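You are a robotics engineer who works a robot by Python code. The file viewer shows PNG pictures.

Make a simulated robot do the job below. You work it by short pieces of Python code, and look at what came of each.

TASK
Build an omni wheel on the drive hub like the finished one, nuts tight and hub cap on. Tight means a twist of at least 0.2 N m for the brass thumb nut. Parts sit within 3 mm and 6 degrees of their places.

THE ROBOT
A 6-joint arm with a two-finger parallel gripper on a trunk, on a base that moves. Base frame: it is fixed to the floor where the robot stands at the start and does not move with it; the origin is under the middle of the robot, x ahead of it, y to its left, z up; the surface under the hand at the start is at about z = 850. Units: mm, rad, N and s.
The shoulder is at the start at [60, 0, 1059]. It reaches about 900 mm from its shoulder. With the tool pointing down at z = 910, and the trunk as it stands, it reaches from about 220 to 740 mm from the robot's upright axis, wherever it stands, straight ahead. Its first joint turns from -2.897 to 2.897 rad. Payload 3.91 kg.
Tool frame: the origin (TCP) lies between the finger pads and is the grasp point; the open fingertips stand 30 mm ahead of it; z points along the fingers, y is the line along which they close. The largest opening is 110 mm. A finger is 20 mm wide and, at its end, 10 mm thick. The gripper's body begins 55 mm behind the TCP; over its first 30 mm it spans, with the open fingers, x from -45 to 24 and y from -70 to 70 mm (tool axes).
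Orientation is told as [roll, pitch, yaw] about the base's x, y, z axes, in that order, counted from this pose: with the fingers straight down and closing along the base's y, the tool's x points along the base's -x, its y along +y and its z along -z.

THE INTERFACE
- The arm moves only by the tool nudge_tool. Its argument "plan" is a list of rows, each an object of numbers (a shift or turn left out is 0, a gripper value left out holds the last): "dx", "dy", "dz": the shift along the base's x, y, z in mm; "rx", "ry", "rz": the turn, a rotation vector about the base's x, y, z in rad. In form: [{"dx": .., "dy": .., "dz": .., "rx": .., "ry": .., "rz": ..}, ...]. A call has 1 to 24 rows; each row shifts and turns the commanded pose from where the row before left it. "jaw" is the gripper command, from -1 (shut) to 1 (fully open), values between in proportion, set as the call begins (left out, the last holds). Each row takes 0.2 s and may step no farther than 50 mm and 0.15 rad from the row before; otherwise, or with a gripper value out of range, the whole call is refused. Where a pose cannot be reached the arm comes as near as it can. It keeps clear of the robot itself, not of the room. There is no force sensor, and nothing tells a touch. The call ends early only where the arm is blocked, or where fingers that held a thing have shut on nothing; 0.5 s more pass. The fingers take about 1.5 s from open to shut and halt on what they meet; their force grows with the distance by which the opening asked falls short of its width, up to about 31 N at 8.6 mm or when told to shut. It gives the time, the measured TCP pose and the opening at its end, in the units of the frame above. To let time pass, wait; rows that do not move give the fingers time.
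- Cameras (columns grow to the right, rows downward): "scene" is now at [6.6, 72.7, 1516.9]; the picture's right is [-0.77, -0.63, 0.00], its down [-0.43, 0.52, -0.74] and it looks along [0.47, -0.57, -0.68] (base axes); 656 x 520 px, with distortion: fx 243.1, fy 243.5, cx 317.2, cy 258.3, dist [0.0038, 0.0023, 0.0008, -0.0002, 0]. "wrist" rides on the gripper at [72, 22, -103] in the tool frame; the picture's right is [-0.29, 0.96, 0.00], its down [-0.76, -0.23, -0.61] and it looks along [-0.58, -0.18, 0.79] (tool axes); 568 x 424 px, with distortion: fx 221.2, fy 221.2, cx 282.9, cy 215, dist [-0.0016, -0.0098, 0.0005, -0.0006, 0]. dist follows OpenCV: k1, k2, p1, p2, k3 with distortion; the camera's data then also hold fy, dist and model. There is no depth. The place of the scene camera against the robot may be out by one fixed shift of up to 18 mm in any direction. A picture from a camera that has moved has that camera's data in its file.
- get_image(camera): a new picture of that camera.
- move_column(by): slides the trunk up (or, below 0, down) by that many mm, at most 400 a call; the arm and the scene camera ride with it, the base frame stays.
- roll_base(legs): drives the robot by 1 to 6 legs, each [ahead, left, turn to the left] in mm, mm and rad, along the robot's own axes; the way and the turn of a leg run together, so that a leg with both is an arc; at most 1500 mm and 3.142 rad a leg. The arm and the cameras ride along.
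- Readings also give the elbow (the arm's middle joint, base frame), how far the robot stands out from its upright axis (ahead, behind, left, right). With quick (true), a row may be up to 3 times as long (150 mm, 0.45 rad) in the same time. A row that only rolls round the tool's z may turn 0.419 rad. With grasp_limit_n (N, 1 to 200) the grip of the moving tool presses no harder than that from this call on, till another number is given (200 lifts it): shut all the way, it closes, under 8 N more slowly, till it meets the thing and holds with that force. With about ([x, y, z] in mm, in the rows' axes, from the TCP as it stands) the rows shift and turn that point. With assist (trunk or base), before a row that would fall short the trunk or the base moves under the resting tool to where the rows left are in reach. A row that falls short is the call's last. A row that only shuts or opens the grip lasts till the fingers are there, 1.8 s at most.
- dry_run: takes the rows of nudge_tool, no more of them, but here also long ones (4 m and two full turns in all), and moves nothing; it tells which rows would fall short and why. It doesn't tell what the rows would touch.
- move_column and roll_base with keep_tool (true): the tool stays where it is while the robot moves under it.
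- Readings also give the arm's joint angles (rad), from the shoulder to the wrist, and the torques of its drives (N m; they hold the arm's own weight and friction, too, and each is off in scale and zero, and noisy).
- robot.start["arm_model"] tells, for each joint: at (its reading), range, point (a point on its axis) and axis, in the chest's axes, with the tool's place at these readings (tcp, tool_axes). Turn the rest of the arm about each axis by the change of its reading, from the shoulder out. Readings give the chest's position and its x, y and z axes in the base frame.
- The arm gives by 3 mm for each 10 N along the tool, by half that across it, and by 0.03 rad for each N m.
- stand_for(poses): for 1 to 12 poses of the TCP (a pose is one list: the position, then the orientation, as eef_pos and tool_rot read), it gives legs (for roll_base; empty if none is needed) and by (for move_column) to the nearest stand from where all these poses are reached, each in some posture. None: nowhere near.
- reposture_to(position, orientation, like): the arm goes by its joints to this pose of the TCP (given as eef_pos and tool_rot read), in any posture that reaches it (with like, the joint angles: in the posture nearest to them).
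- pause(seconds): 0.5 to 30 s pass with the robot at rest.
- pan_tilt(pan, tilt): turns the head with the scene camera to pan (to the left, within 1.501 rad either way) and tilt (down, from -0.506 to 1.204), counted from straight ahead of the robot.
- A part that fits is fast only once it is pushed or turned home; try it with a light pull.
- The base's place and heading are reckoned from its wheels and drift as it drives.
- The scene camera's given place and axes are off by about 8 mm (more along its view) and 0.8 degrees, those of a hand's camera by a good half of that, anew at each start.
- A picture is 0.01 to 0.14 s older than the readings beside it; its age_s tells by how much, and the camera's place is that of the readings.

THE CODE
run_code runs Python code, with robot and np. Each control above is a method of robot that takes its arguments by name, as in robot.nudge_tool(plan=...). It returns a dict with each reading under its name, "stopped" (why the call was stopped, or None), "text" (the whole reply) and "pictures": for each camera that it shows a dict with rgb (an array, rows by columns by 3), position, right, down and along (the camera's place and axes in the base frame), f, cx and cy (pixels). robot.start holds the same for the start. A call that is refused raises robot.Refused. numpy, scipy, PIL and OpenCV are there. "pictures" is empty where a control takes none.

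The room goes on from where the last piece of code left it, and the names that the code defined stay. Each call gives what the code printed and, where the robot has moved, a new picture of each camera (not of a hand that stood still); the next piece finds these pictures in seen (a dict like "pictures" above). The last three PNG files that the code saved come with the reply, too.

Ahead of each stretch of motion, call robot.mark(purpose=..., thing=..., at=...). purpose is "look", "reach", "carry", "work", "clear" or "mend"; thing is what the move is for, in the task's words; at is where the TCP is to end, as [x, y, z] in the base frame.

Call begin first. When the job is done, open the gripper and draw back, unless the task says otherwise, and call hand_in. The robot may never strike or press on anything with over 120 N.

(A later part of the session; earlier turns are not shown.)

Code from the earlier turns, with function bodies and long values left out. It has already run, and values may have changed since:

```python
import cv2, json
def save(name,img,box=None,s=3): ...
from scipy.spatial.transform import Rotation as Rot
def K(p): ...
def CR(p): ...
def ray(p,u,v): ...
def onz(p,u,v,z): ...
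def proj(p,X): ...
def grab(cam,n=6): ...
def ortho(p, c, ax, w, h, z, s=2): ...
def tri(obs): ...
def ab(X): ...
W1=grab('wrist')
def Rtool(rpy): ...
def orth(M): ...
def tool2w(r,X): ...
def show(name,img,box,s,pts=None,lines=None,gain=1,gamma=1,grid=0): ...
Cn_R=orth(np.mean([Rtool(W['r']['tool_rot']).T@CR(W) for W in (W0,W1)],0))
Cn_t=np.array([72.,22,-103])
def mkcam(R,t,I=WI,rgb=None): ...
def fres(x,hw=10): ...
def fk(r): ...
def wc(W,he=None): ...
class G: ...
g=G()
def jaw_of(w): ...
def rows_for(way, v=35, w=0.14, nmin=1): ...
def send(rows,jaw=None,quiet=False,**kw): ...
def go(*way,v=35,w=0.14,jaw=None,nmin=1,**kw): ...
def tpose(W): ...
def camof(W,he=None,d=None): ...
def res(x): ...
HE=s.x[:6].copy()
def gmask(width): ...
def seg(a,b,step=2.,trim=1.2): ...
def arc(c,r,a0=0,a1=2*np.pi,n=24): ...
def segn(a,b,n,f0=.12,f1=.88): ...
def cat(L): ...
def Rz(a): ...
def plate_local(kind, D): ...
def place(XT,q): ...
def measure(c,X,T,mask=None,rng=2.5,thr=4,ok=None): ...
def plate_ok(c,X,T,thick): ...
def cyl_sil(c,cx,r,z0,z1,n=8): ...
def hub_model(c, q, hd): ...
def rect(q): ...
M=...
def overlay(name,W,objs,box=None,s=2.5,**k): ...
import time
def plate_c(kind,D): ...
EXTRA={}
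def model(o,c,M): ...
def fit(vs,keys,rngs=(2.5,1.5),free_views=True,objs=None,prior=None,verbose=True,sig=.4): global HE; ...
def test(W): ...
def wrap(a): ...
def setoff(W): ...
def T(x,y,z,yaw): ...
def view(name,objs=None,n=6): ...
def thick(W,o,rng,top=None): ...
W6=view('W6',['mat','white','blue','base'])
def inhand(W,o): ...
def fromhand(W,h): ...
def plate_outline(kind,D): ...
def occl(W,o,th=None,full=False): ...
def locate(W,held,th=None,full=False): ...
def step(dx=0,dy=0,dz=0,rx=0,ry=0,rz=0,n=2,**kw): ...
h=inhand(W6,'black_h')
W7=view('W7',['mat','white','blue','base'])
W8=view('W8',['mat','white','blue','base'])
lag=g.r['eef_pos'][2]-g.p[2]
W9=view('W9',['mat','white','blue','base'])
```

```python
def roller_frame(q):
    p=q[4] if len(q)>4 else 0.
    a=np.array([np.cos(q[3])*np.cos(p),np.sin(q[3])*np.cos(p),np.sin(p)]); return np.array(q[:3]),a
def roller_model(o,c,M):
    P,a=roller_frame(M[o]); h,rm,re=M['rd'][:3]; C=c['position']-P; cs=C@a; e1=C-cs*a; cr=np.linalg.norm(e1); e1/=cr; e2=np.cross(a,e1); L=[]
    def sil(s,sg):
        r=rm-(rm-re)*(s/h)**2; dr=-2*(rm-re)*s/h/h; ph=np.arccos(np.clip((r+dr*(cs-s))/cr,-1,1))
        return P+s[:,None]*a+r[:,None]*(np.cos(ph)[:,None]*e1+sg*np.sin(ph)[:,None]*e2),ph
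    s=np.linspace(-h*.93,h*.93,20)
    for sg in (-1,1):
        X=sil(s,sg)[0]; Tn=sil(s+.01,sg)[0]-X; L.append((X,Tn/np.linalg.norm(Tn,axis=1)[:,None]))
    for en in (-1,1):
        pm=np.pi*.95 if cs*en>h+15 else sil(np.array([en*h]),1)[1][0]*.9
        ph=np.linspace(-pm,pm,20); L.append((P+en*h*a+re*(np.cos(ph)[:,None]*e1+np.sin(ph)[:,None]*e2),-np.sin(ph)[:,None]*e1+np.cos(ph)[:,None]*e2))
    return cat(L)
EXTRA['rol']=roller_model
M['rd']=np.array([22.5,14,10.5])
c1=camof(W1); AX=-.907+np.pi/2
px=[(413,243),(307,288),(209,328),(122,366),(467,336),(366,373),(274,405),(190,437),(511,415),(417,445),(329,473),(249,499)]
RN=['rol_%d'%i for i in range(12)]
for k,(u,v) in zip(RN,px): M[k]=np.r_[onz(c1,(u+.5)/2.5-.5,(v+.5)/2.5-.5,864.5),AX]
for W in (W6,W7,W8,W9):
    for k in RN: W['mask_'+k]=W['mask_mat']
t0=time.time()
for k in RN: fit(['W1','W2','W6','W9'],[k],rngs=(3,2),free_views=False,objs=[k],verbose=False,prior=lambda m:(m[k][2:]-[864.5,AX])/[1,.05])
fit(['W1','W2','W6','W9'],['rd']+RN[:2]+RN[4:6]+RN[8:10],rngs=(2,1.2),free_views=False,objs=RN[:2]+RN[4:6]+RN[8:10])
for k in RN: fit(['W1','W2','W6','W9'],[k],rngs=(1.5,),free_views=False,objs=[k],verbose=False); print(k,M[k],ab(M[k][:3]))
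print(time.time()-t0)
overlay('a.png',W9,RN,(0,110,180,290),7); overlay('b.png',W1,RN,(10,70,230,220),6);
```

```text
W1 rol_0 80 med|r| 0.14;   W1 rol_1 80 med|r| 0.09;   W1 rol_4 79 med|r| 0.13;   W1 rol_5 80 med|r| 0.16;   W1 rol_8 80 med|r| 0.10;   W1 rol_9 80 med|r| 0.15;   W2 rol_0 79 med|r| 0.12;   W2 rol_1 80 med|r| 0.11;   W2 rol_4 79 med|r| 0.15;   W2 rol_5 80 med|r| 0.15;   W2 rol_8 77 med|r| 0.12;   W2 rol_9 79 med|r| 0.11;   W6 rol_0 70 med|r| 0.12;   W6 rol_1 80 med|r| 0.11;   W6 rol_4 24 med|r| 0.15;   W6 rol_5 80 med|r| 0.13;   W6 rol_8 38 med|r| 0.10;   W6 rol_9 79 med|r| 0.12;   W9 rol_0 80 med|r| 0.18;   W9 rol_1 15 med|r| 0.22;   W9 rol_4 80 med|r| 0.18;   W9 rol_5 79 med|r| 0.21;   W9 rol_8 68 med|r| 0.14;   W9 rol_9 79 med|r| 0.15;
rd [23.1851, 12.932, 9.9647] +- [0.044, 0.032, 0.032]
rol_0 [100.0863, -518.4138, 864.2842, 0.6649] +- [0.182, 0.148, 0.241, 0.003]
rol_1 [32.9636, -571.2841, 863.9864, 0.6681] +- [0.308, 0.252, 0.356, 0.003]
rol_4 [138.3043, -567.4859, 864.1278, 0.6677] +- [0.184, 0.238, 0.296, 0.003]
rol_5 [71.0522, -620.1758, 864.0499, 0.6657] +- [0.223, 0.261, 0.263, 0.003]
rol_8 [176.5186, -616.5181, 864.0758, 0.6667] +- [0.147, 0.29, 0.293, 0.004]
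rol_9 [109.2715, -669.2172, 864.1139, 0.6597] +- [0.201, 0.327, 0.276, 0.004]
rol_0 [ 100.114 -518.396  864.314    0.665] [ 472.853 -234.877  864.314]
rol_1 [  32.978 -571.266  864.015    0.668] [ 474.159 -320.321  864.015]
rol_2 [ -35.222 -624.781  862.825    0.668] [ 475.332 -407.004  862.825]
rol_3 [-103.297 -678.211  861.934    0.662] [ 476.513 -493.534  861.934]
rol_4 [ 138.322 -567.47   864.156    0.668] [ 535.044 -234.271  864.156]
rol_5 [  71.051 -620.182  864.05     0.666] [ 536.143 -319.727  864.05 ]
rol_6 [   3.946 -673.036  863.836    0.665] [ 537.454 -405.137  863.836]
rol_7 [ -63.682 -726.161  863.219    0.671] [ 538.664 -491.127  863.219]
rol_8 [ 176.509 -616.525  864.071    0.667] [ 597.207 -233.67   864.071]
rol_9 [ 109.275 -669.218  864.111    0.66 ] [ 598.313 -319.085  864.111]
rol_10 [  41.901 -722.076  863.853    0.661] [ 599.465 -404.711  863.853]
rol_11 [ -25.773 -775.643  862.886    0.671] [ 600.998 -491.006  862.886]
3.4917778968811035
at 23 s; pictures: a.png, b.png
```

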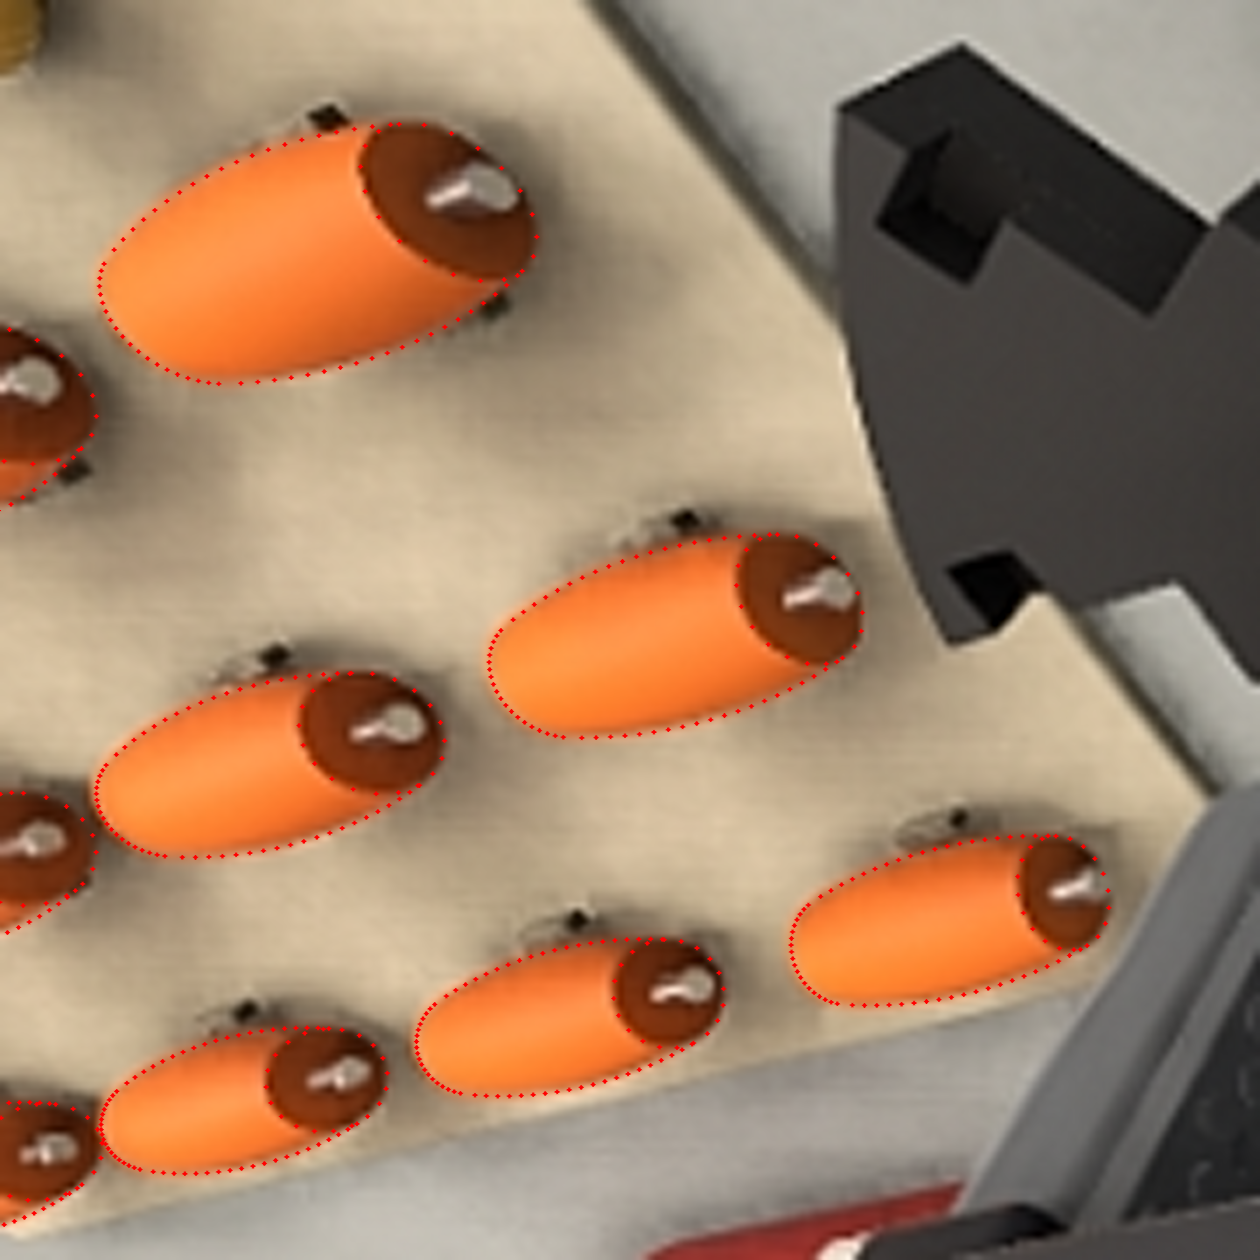

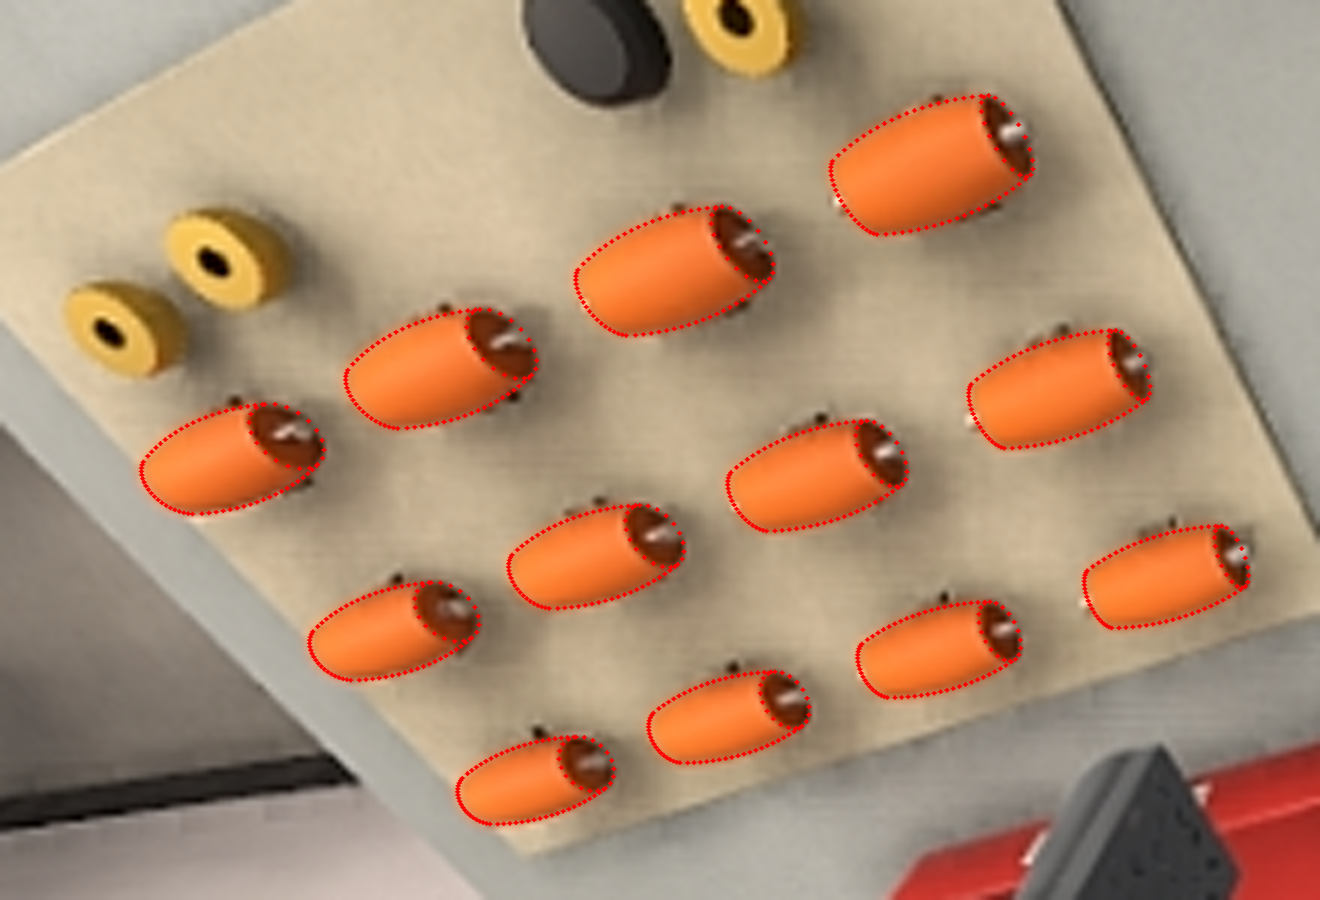

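```python
ct=mkcam(Rot.from_rotvec(HE[3:]).as_matrix()@Cn_R,Cn_t+HE[:3])
for uv in [(391,144),(407,160),(422,160),(442,178),(460,190),(480,207)]:
    d=ray(ct,*uv); print((ct['position']+d*(9.75-ct['position'][0])/d[0]-[0,55,0]).round(1),end=' ')
print()
def flow_rows(way,v=46,w=0.14,acc=14,vend=7,rad=45):
    P=np.array([np.r_[g.p,g.yaw]]+[np.array(q,float) for q in way]); D=[P[0]]
    for i in range(1,len(P)-1):
        la=np.linalg.norm((P[i]-P[i-1])[:3]); lb=np.linalg.norm((P[i+1]-P[i])[:3])
        a=P[i]+(P[i-1]-P[i])*min(.5,rad/max(la,1e-6)); b=P[i]+(P[i+1]-P[i])*min(.5,rad/max(lb,1e-6))
        D+=[(1-t)**2*a+2*t*(1-t)*P[i]+t*t*b for t in np.linspace(0,1,12)]
    D=np.array(D+[P[-1]]); sg=np.diff(D,axis=0)
    S=np.r_[0,np.cumsum(np.maximum(np.linalg.norm(sg[:,:3],axis=1),np.abs(sg[:,3])*v/w)+1e-9)]
    n=1
    while True:
        st_=np.minimum(v,np.minimum(acc*np.arange(1,n+1),vend+acc*np.arange(n)[::-1]))
        if st_.sum()>=S[-1]: break
        n+=1
    s=np.r_[0,np.cumsum(st_)]/st_.sum()*S[-1]; Q=np.stack([np.interp(s,S,D[:,k]) for k in range(4)],1)
    return [dict(dx=float(a),dy=float(b),dz=float(c),rz=float(d)) for a,b,c,d in np.diff(Q,axis=0)],Q
def flow(*way,jaw=None,tilt=None,quiet=False,lim=None,**kw):
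    rows,Q=flow_rows(way,**kw)
    if tilt is not None:
        for q in rows: q['rx']=float(tilt[0]/len(rows)); q['ry']=float(tilt[1]/len(rows))
    return send(rows,jaw,quiet,**({} if lim is None else dict(grasp_limit_n=lim)))
ea=np.array([np.cos(-.9055),np.sin(-.9055),0]); eb=np.array([np.cos(.6653),np.sin(.6653),0])
for i,k in enumerate(RN): M[k]=np.r_[np.array([100.1,-518.5,864.1])+62*(i//4)*ea-85.1*(i%4)*eb,.6653]
M['black_w']=np.r_[M['black_h'][:4]]
PY=.6653-np.pi
robot.mark(purpose='clear',thing='black plate',at=[304,-441,1040])
send([{}],jaw=1)
flow(T(303.7,-440.7,1036,-.905),vend=20)
Wa=view('Wa',['black_w','mat','white','blue']); 
robot.mark(purpose='reach',thing='roller',at=[100.1,-518.5,888])
q=M['rol_0']
flow(T(200,-480,1040,-1.7),T(q[0],q[1],975,PY),T(q[0],q[1],915,PY),jaw=jaw_of(38),tilt=(0,.002))
Wb=view('Wb',['mat']+RN)
overlay('a.png',Wa,['black_w'],gamma=.7); overlay('b.png',Wb,RN+['mat']);
```

```text
[ 9.8  9.1 26.2] [9.8 8.4 4.7] [ 9.8 13.6  1.2] [  9.8  13.1 -16.3] [  9.8  14.1 -26.1] [  9.8  13.9 -36.9] 
t 23.1 cmd [ 305.7 -439.9  961. ] -0.906 meas [304.3, -439.9, 962.7] [0.0, -0.003, -0.905] d [-1.4 -0.   1.7] w 110.1 tq [1.0, -13.65, 0.01, -4.95, -0.13, -0.04, 0.28] q7 0.031
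t 24.5 cmd [ 305.6 -439.9 1033.5] -0.906 meas [302.2, -441.5, 1037.2] [0.0, -0.003, -0.905] d [-3.4 -1.6  3.7] w 110.1 tq [1.56, -11.72, -0.12, -6.28, 0.03, -0.03, 0.22] q7 0.03
t 28.5 cmd [ 102.  -517.7  912.5] -2.477 meas [100.4, -519.7, 914.0] [-0.008, -0.003, -2.479] d [-1.6 -2.   1.5] w 37.8 tq [1.34, -14.45, -0.36, -4.13, 0.0, -0.05, 0.29] q7 1.065
at 29 s; pictures: scene, wrist, a.png, b.png
```

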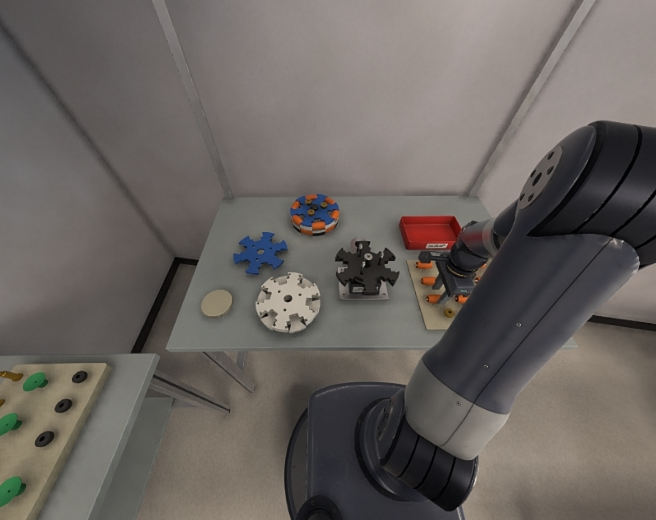

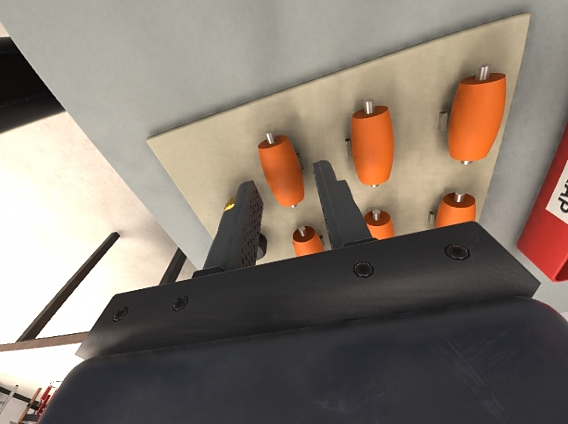

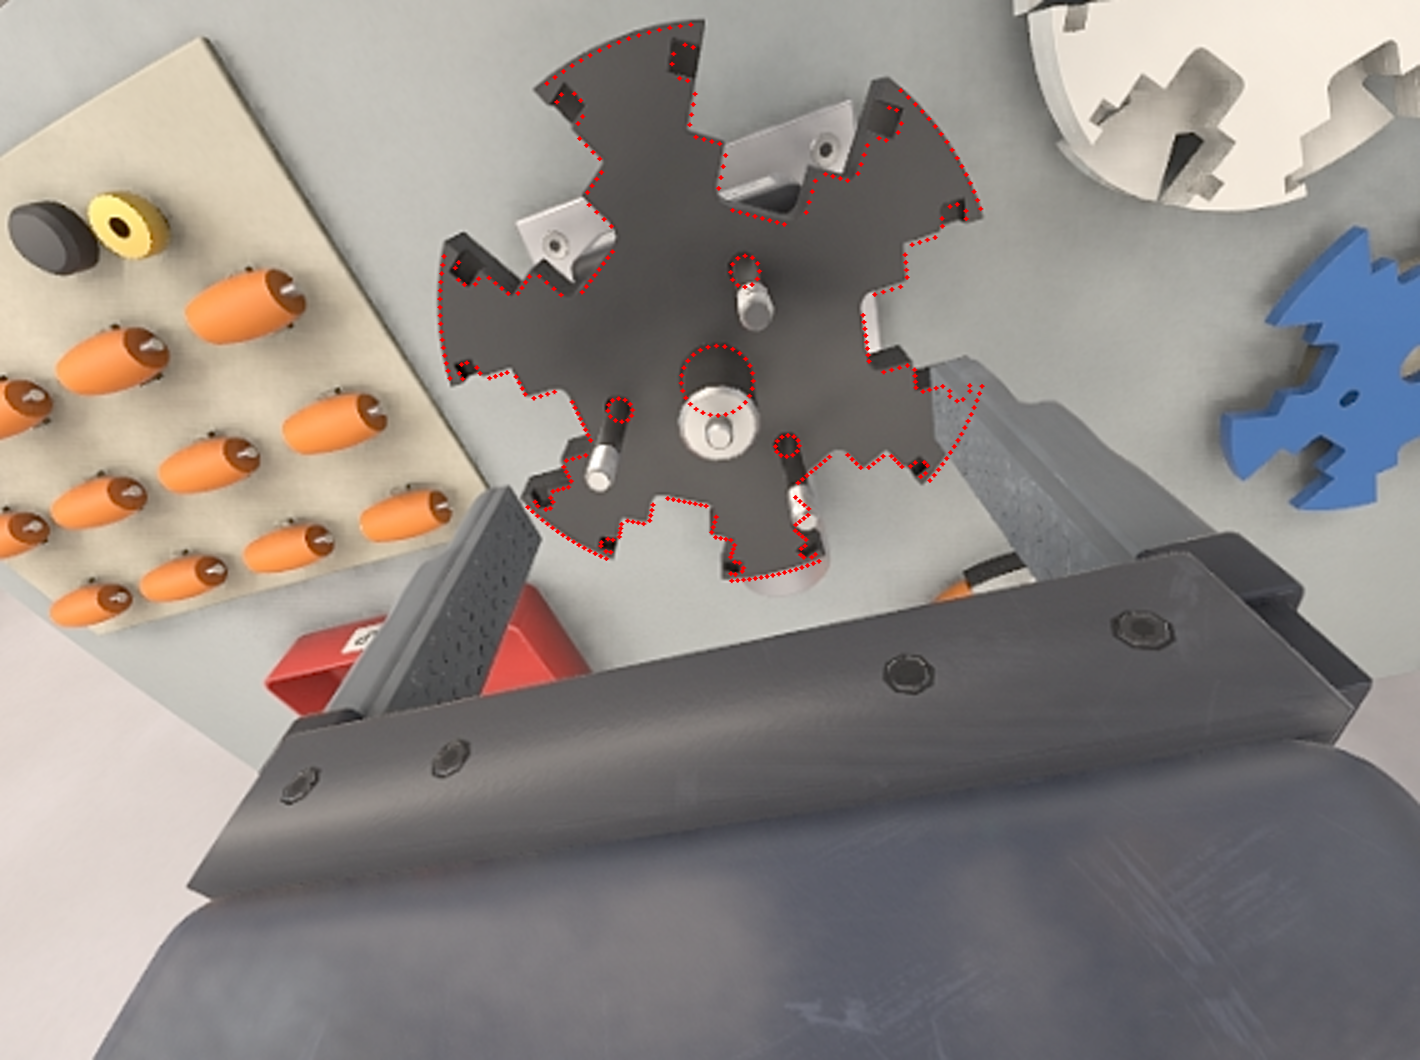

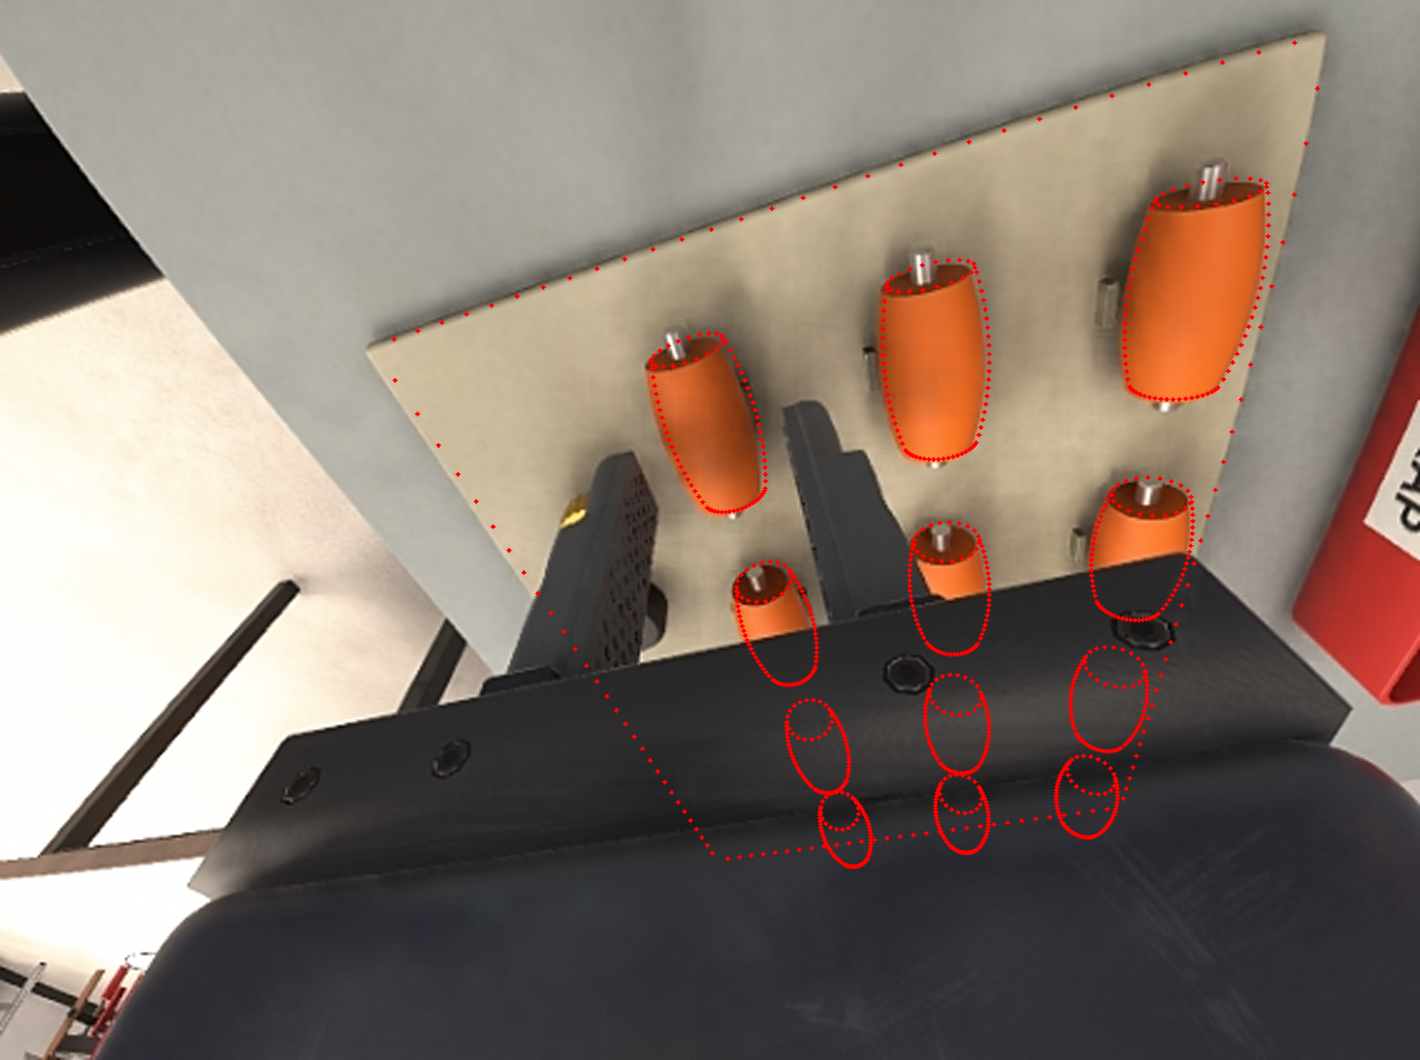

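```python
fit(['Wa'],['black_w'],rngs=(3,2,1.2)); setoff(Wa)
RS=RN[:2]+RN[4:6]+RN[8:10]
Wb['objs']=RS
SIG=np.array([.8,.8,.8,.002,.002,.002])
fit(['Wb'],['rd'],rngs=(3.5,2,1.2)); setoff(Wb)
overlay('a.png',Wb,RS,(220,50,520,270),4.5);
w=g.r['grip_width']/2
show('b.png',Wb['rgb'],(220,120,350,230),9,proj(ct,[[x,y,30] for x in (-9.75,9.75) for y in (-w,w)]),grid=10,gamma=.7);
```

```text
Wa black_w 341 med|r| 0.14;   Wa mat 64 med|r| 0.12;   Wa white 113 med|r| 0.08;   Wa blue 151 med|r| 0.10;
black_w [303.9714, -442.0301, 948.3324, -0.3833] +- [0.089, 0.085, 0.102, 0.001]
Wa [0.5923, -0.864, 0.3508, -0.0001, -0.0011, -0.0006] +- [0.1022, 0.1308, 0.0747, 0.0006, 0.0003, 0.0002]
est [ 303.36 -441.68 1036.7 ] [0.0009, -0.0036, -0.9052] off [-2.274 -1.828  3.206  0.001]
   Wb rol_0 79 med|r| 0.11;   Wb rol_1 35 med|r| 0.15;   Wb rol_4 79 med|r| 0.07;   Wb rol_5 17 med|r| 0.13;   Wb rol_8 79 med|r| 0.07;   Wb rol_9 33 med|r| 0.09;
rd [23.0268, 12.9751, 10.0402] +- [0.037, 0.034, 0.036]
Wb [1.1481, -1.1701, -1.2103, -0.0007, 0.001, -0.0007] +- [0.0885, 0.0609, 0.1128, 0.001, 0.0011, 0.0005]
est [ 101.33 -520.98  912.34] [-0.0075, -0.0043, -2.4792] off [-0.7   -3.327 -0.159 -0.002]
at 29 s; pictures: a.png, b.png
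```

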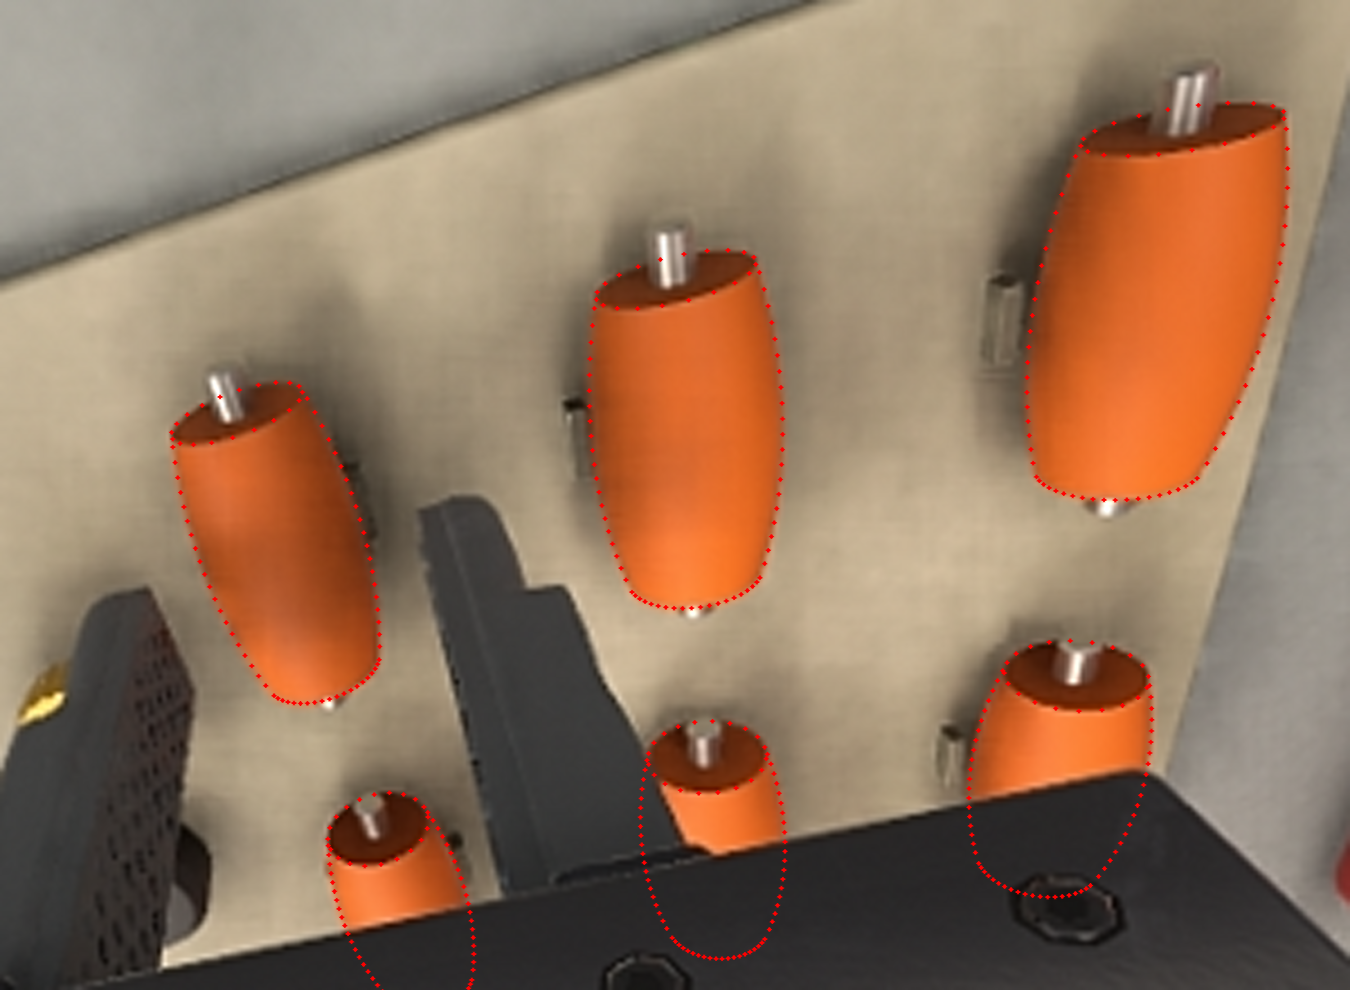

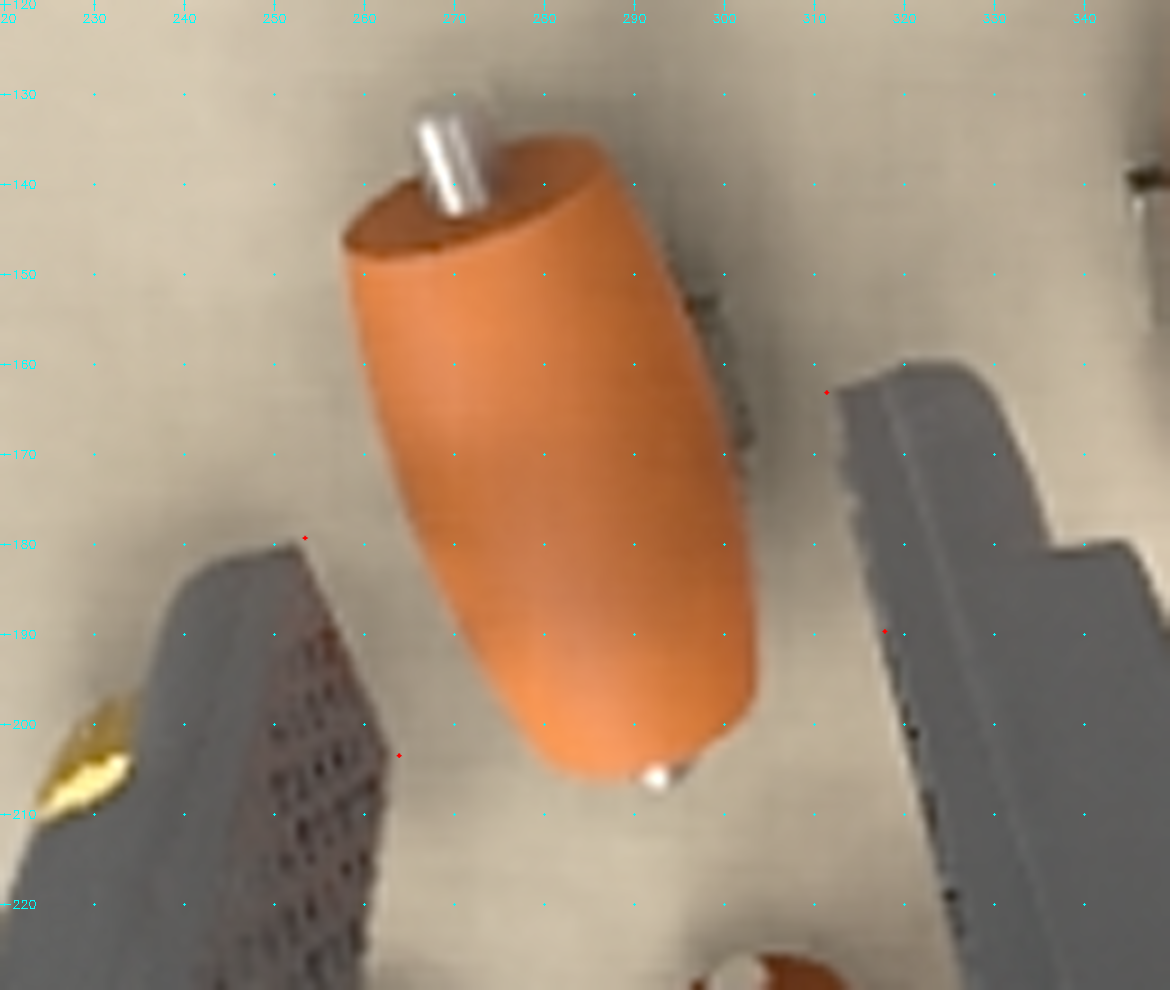

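```python
def seat(plate,k):
    q=M[plate]; th=q[3]+(0 if plate.startswith('black') else np.pi/6)+k*np.pi/3
    P=q[:3]+80*np.array([np.cos(th),np.sin(th),0]); ps=th+np.pi/2
    while ps>-.35: ps-=np.pi
    while ps<=-.35-np.pi: ps+=np.pi
    return P,ps,wrap(th)
def tiltfix(W,gain=1.): e=test(W)[2]; return -gain*e[:2]
def held_roller(W,axis_z=24):
    p,R,e=test(W); M['rol_h']=np.r_[p+R@[0,0,axis_z],e[2],0]
    # mask: only the body and the parts of the fingers that hide the roller
    c=camof(W); X=model('rol_h',c,M)[0]; m=np.zeros((424,568),np.uint8); cv2.fillConvexPoly(m,cv2.convexHull(np.round(proj(c,X)).astype(np.int32)),1); m=cv2.dilate(m,np.ones((11,11),np.uint8))>0
    for o in W['objs']: W['mask_'+o]=W['mask']|m
def orange(W):
    a=W['rgb'].astype(int); m=((a[...,0]-a[...,2]>55)&(a[...,0]>1.45*a[...,1])).astype(np.uint8); return cv2.dilate(m,np.ones((5,5),np.uint8))>0
def locate_roller(W,plate,k,verbose=False):
    held_roller(W); W['mask_'+plate]=W['mask_'+plate]|orange(W)
    fit([W['name']],[],rngs=(4,2.5,1.2),objs=[plate],verbose=verbose)
    p,R,e=test(W); M['rol_h']=np.r_[p+R@[0,0,24],e[2],0]; q0=M['rol_h'].copy()
    fit([W['name']],['rol_h'],rngs=(4,2.5,1.2),objs=['rol_h'],free_views=False,verbose=verbose,prior=lambda m:(m['rol_h']-q0)/[1.5,1.5,1.5,.02,.05])
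    setoff(W); P,ps,th=seat(plate,k); q=M['rol_h']; err=np.r_[q[:3]-P,wrap(q[3]-ps)]
    print('roller in hand',R.T@(q[:3]-p),'pitch %.3f'%q[4],'| from seat',err); return err
def carry_roller(plate,k,hover=15):
    P,ps,th=seat(plate,k); p=g.p+g.off[:3]; zt=P[2]+hover+24
    robot.mark(purpose='carry',thing='roller',at=[float(P[0]),float(P[1]),float(P[2]+20.5)])
    d=P[:2]-p[:2]; c=M['hub'][:2]-p[:2]; t=np.clip(c@d/(d@d),0,1); near=np.linalg.norm(c-t*d)
    zc=max(1048,zt+22) if near<76 else zt+25
    u=d/np.linalg.norm(d); s_in=c@u-np.sqrt(max(135**2-(c@c-(c@u)**2),0)); f=float(np.clip((s_in-15)/np.linalg.norm(d),0.05,.8)); m=p[:2]+f*d; y0=g.yaw
    a=T(p[0],p[1],p[2]+50,y0); g.off=g.hoff.copy()
    flow(a,T(m[0],m[1],zc,y0+(ps-y0)*.6),T(P[0],P[1],zc,ps),T(P[0],P[1],zt,ps),tilt=g.htilt-g.tilt); g.tilt=g.htilt.copy()
g.hoff=np.array([-1.6,-1,2.3,.001]); g.tilt=np.zeros(2); g.htilt=np.array([0,.001])
q=M['rol_0']; tf=tiltfix(Wb,.6); g.tilt=g.tilt+tf
flow(T(q[0],q[1],904,PY),T(q[0],q[1],888,PY),tilt=tf,v=12)
Wc=view('Wc',RS); fit(['Wc'],[],rngs=(3.5,2,1.2)); setoff(Wc); g.poff=g.off.copy(); g.ptilt=g.tilt.copy()
send([{}],jaw=-1)
carry_roller('black_w',0)
Wd=view('Wd',['black_w']); err=locate_roller(Wd,'black_w',0,True)
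overlay('a.png',Wd,['black_w','rol_h'],gamma=.7);
```

```text
t 29.5 cmd [ 100.8 -515.2  888.2] -2.474 meas [98.3, -515.7, 890.2] [-0.006, -0.003, -2.469] d [-2.5 -0.5  2. ] w 37.8 tq [1.75, -14.51, -0.18, -3.48, -0.02, 0.0, 0.17] q7 1.054
   Wc rol_0 78 med|r| 0.12;   Wc rol_1 6 med|r| 0.21;   Wc rol_4 80 med|r| 0.11;   Wc rol_5 3 med|r| 0.78;   Wc rol_8 78 med|r| 0.12;   Wc rol_9 1 med|r| 0.35;
Wc [1.1094, -1.5244, -1.11, 0.0005, 0.0003, -0.0003] +- [0.0682, 0.0504, 0.1067, 0.0012, 0.0012, 0.0007]
est [  99.73 -517.7   888.41] [-0.0065, -0.0027, -2.47] off [-1.072 -2.529  0.249  0.004]
t 30.3 cmd [ 100.8 -515.2  888.2] -2.474 meas [100.7, -516.7, 890.8] [-0.004, -0.004, -2.47] d [-0.1 -1.5  2.6] w 29.2 tq [2.44, -14.19, 0.05, -2.56, -0.26, 0.59, 0.2] q7 1.056
t 33.9 cmd [ 379.8 -470.9  985. ] -1.955 meas [378.1, -472.2, 988.0] [-0.004, -0.005, -1.959] d [-1.7 -1.3  3. ] w 24.0 tq [1.72, -16.22, 0.11, -6.15, 0.03, 0.06, 0.2] q7 1.169
   Wd black_w 291 med|r| 0.20;
Wd [2.2261, 0.0228, -0.18, -0.0005, 0.0004, -0.0] +- [0.0662, 0.0852, 0.1352, 0.0009, 0.0008, 0.0006]
   Wd rol_h 45 med|r| 0.15;
rol_h [379.0729, -473.148, 960.6805, -1.9656, -0.0019] +- [0.165, 0.183, 0.377, 0.004, 0.007]
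est [ 379.8  -472.63  986.75] [-0.0037, -0.0058, -1.9598] off [ 0.032 -1.683  1.714 -0.005]
roller in hand [-0.606 -0.378 26.072] pitch -0.002 | from seat [ 0.905 -1.203 12.348 -0.012]
at 34 s; pictures: scene, wrist, a.png
```

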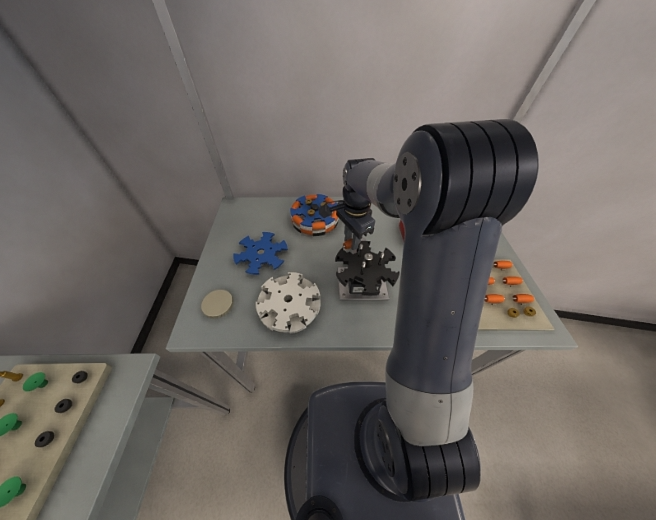

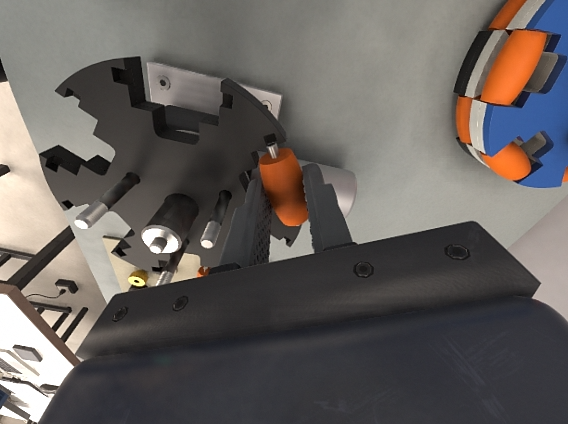

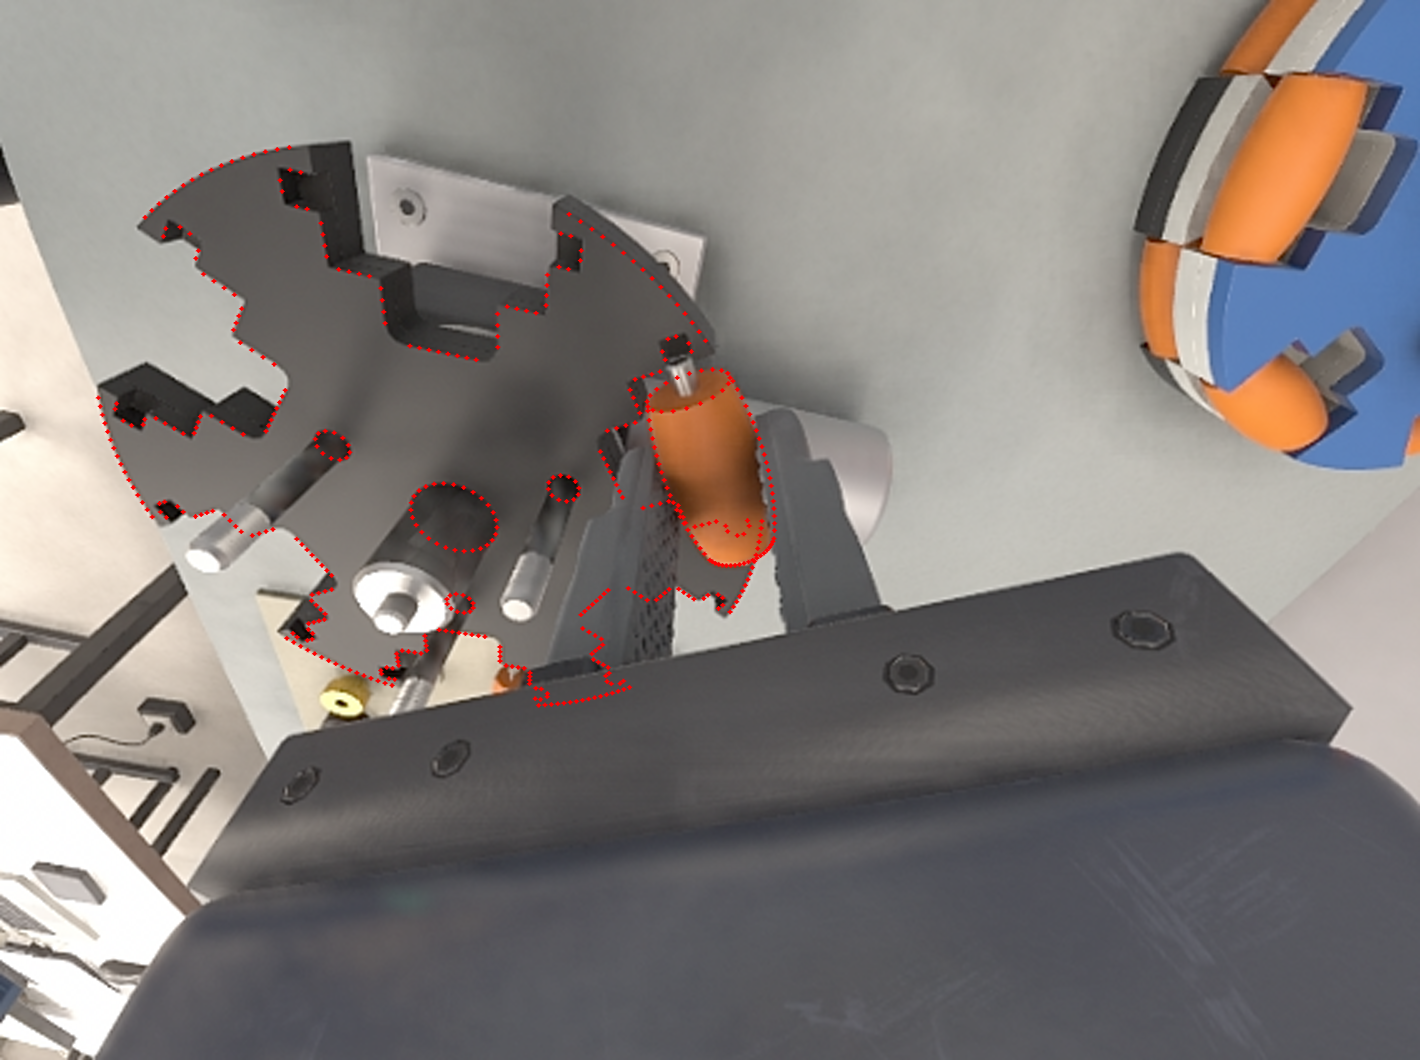

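```python
show('a.png',Wc['rgb'],(340,90,480,190),9,grid=10); show('b.png',W9['rgb'],(85,170,165,245),14,grid=10); show('c.png',Wb['rgb'],(420,95,470,145),16,grid=10);
print(tri([(camof(W9),958.5/7-.5,110+818.5/7-.5),(camof(Wb),220+1003.5/4.5-.5,50+280.5/4.5-.5)]))
```

```text
(array([ 172.924, -601.385,  854.377]), [0.08155994959387389, 0.08155994959406866])
at 34 s; pictures: a.png, b.png, c.png
```

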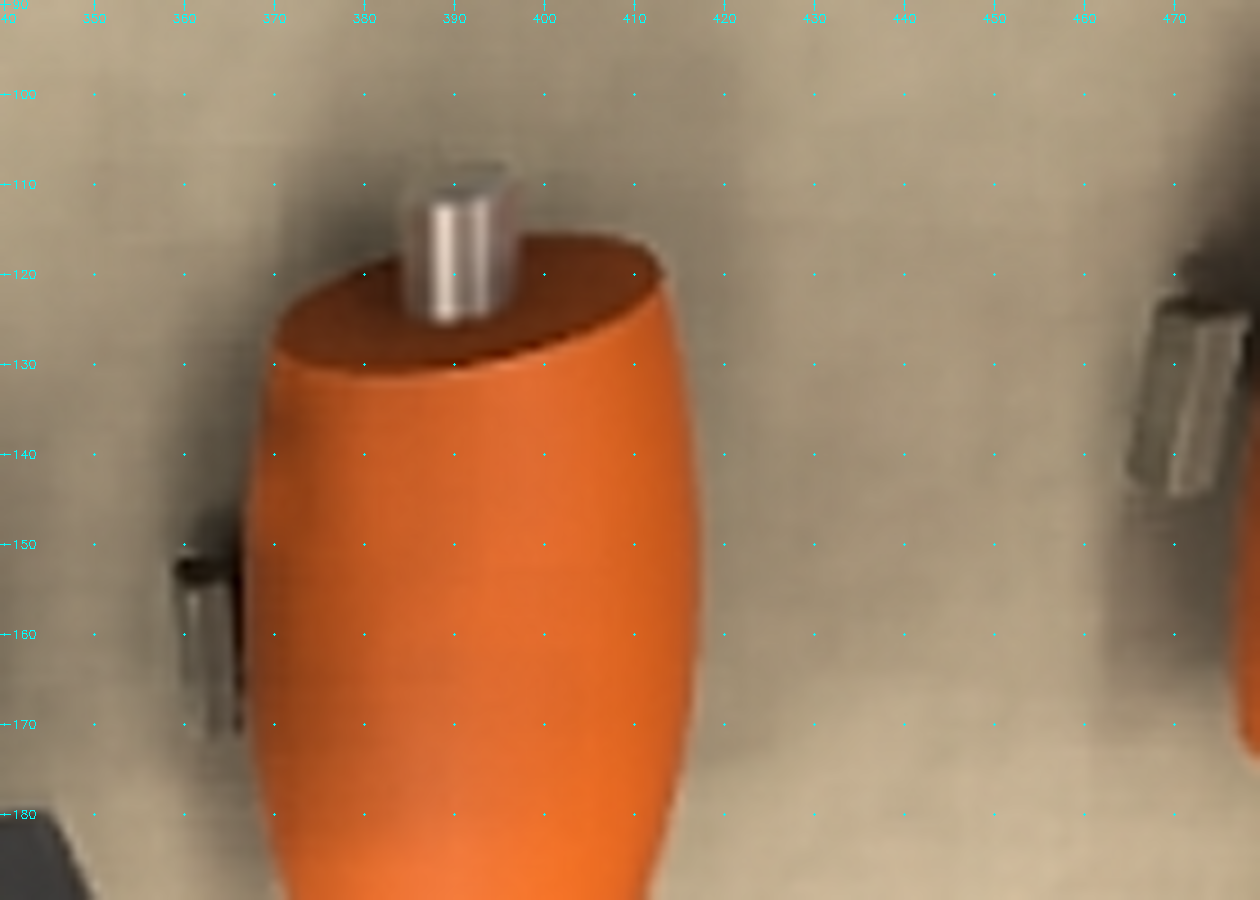

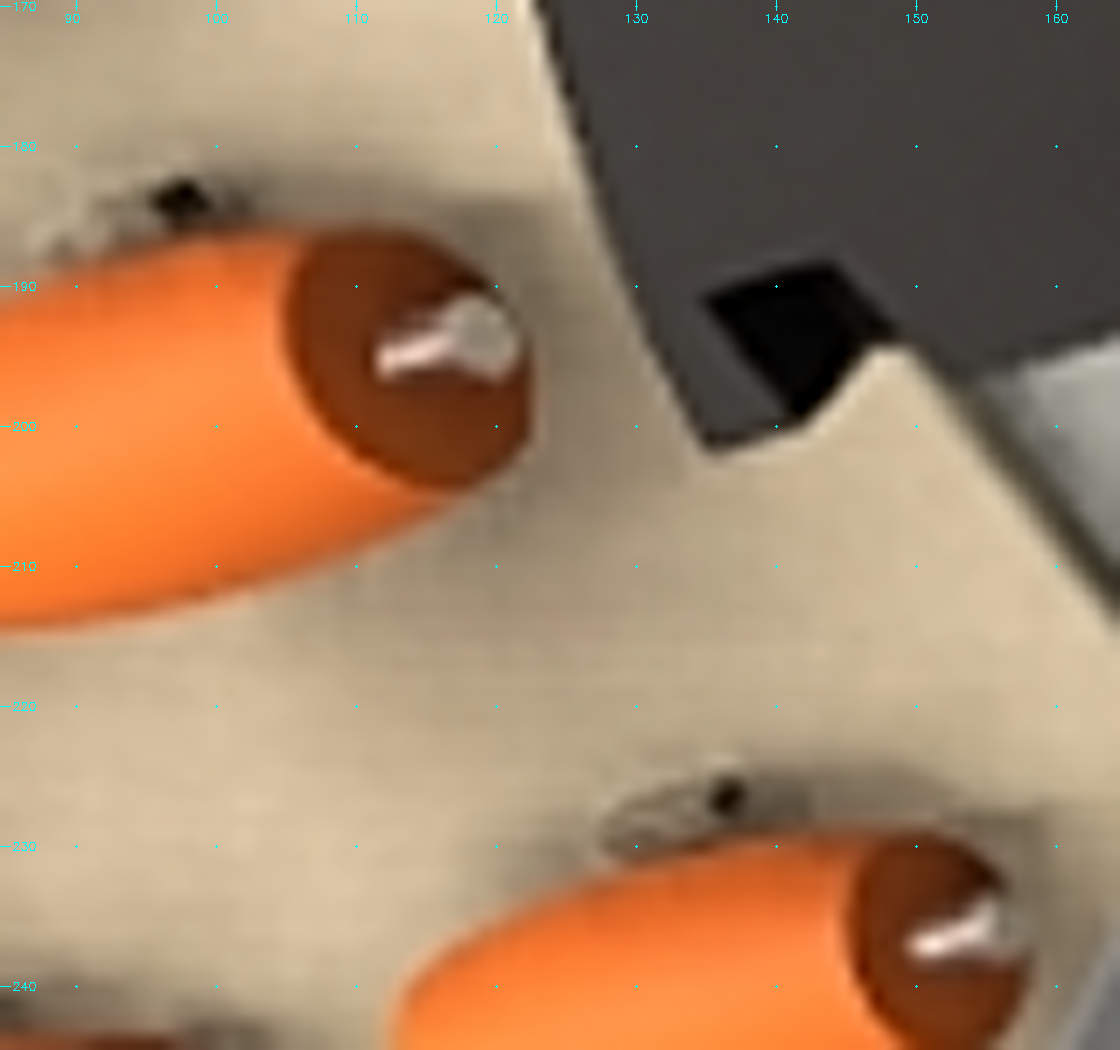

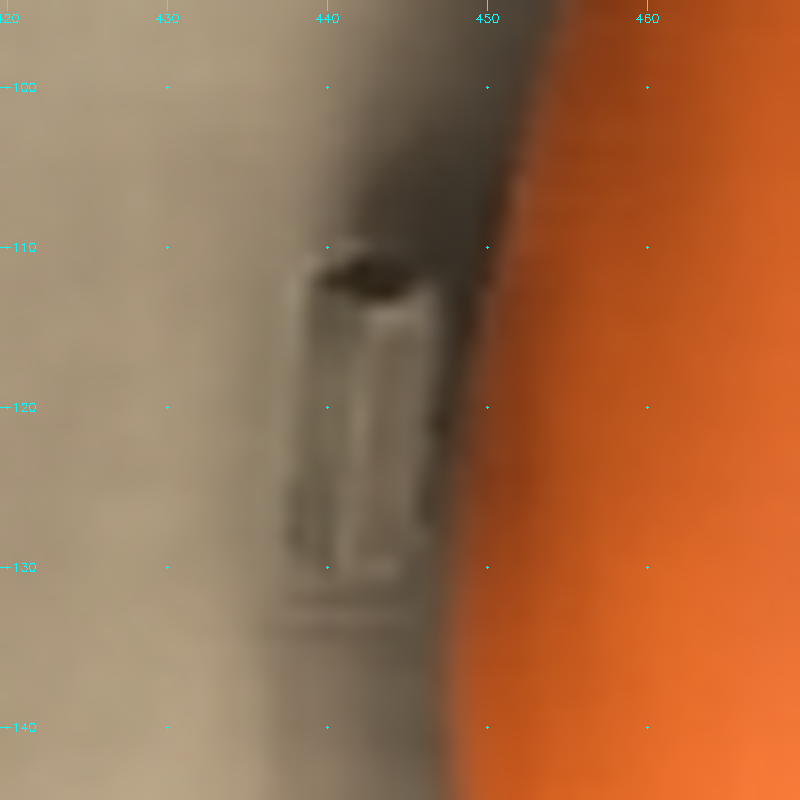

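```python
def locate_roller(W,plate,k,verbose=False,az=26):
    held_roller(W,az); W['mask_'+plate]=W['mask_'+plate]|orange(W)
    W['d']=g.hd.copy()
    fit([W['name']],[],rngs=(4,2.5,1.2),objs=[plate],verbose=verbose)
    p,R,e=test(W); M['rol_h']=np.r_[p+R@[0,-.3,az],e[2],0]; q0=M['rol_h'].copy()
    fit([W['name']],['rol_h'],rngs=(4,2.5,1.2),objs=['rol_h'],free_views=False,verbose=verbose,prior=lambda m:(m['rol_h']-q0)/[1.5,1.5,1.5,.02,.05])
    setoff(W); P,ps,th=seat(plate,k); q=M['rol_h']; err=np.r_[q[:3]-P,wrap(q[3]-ps)]
    print('roller in hand',R.T@(q[:3]-p),'pitch %.3f'%q[4],'| from seat',err,'| d',W['d'][:3]); return err
g.hd=np.array([1.,0,-.3,0,0,0])
send([dict(dx=-.9,dy=1.2,dz=-1,rz=.011),dict(dz=-2),dict(dz=-4),dict(dz=-4),dict(dz=-3),dict(dz=-2)])
We=view('We',['black_w']); err=locate_roller(We,'black_w',0,True)
overlay('a.png',We,['black_w','rol_h'],(200,100,360,250),7,gamma=.7);
```

```text
t 35.4 cmd [ 378.9 -469.7  969. ] -1.944 meas [377.6, -471.8, 971.6] [-0.004, -0.005, -1.943] d [-1.3 -2.1  2.6] w 24.0 tq [2.36, -14.46, 0.08, -4.72, -0.2, 0.07, 0.15] q7 1.152
   We black_w 262 med|r| 0.19;
We [1.7611, 0.8527, -0.327, -0.0, 0.0002, -0.0013] +- [0.0626, 0.0762, 0.1241, 0.001, 0.0008, 0.0007]
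   We rol_h 40 med|r| 0.12;
rol_h [378.2575, -471.6609, 945.5754, -1.9477, 0.0006] +- [0.193, 0.252, 0.463, 0.004, 0.008]
est [ 378.97 -471.14  971.63] [-0.0036, -0.0046, -1.9436] off [ 0.104 -1.393  2.593  0.   ]
roller in hand [-0.625 -0.382 26.055] pitch 0.001 | from seat [ 0.09   0.284 -2.757  0.006] | d [ 1.761  0.853 -0.327]
at 35 s; pictures: scene, wrist, a.png
```

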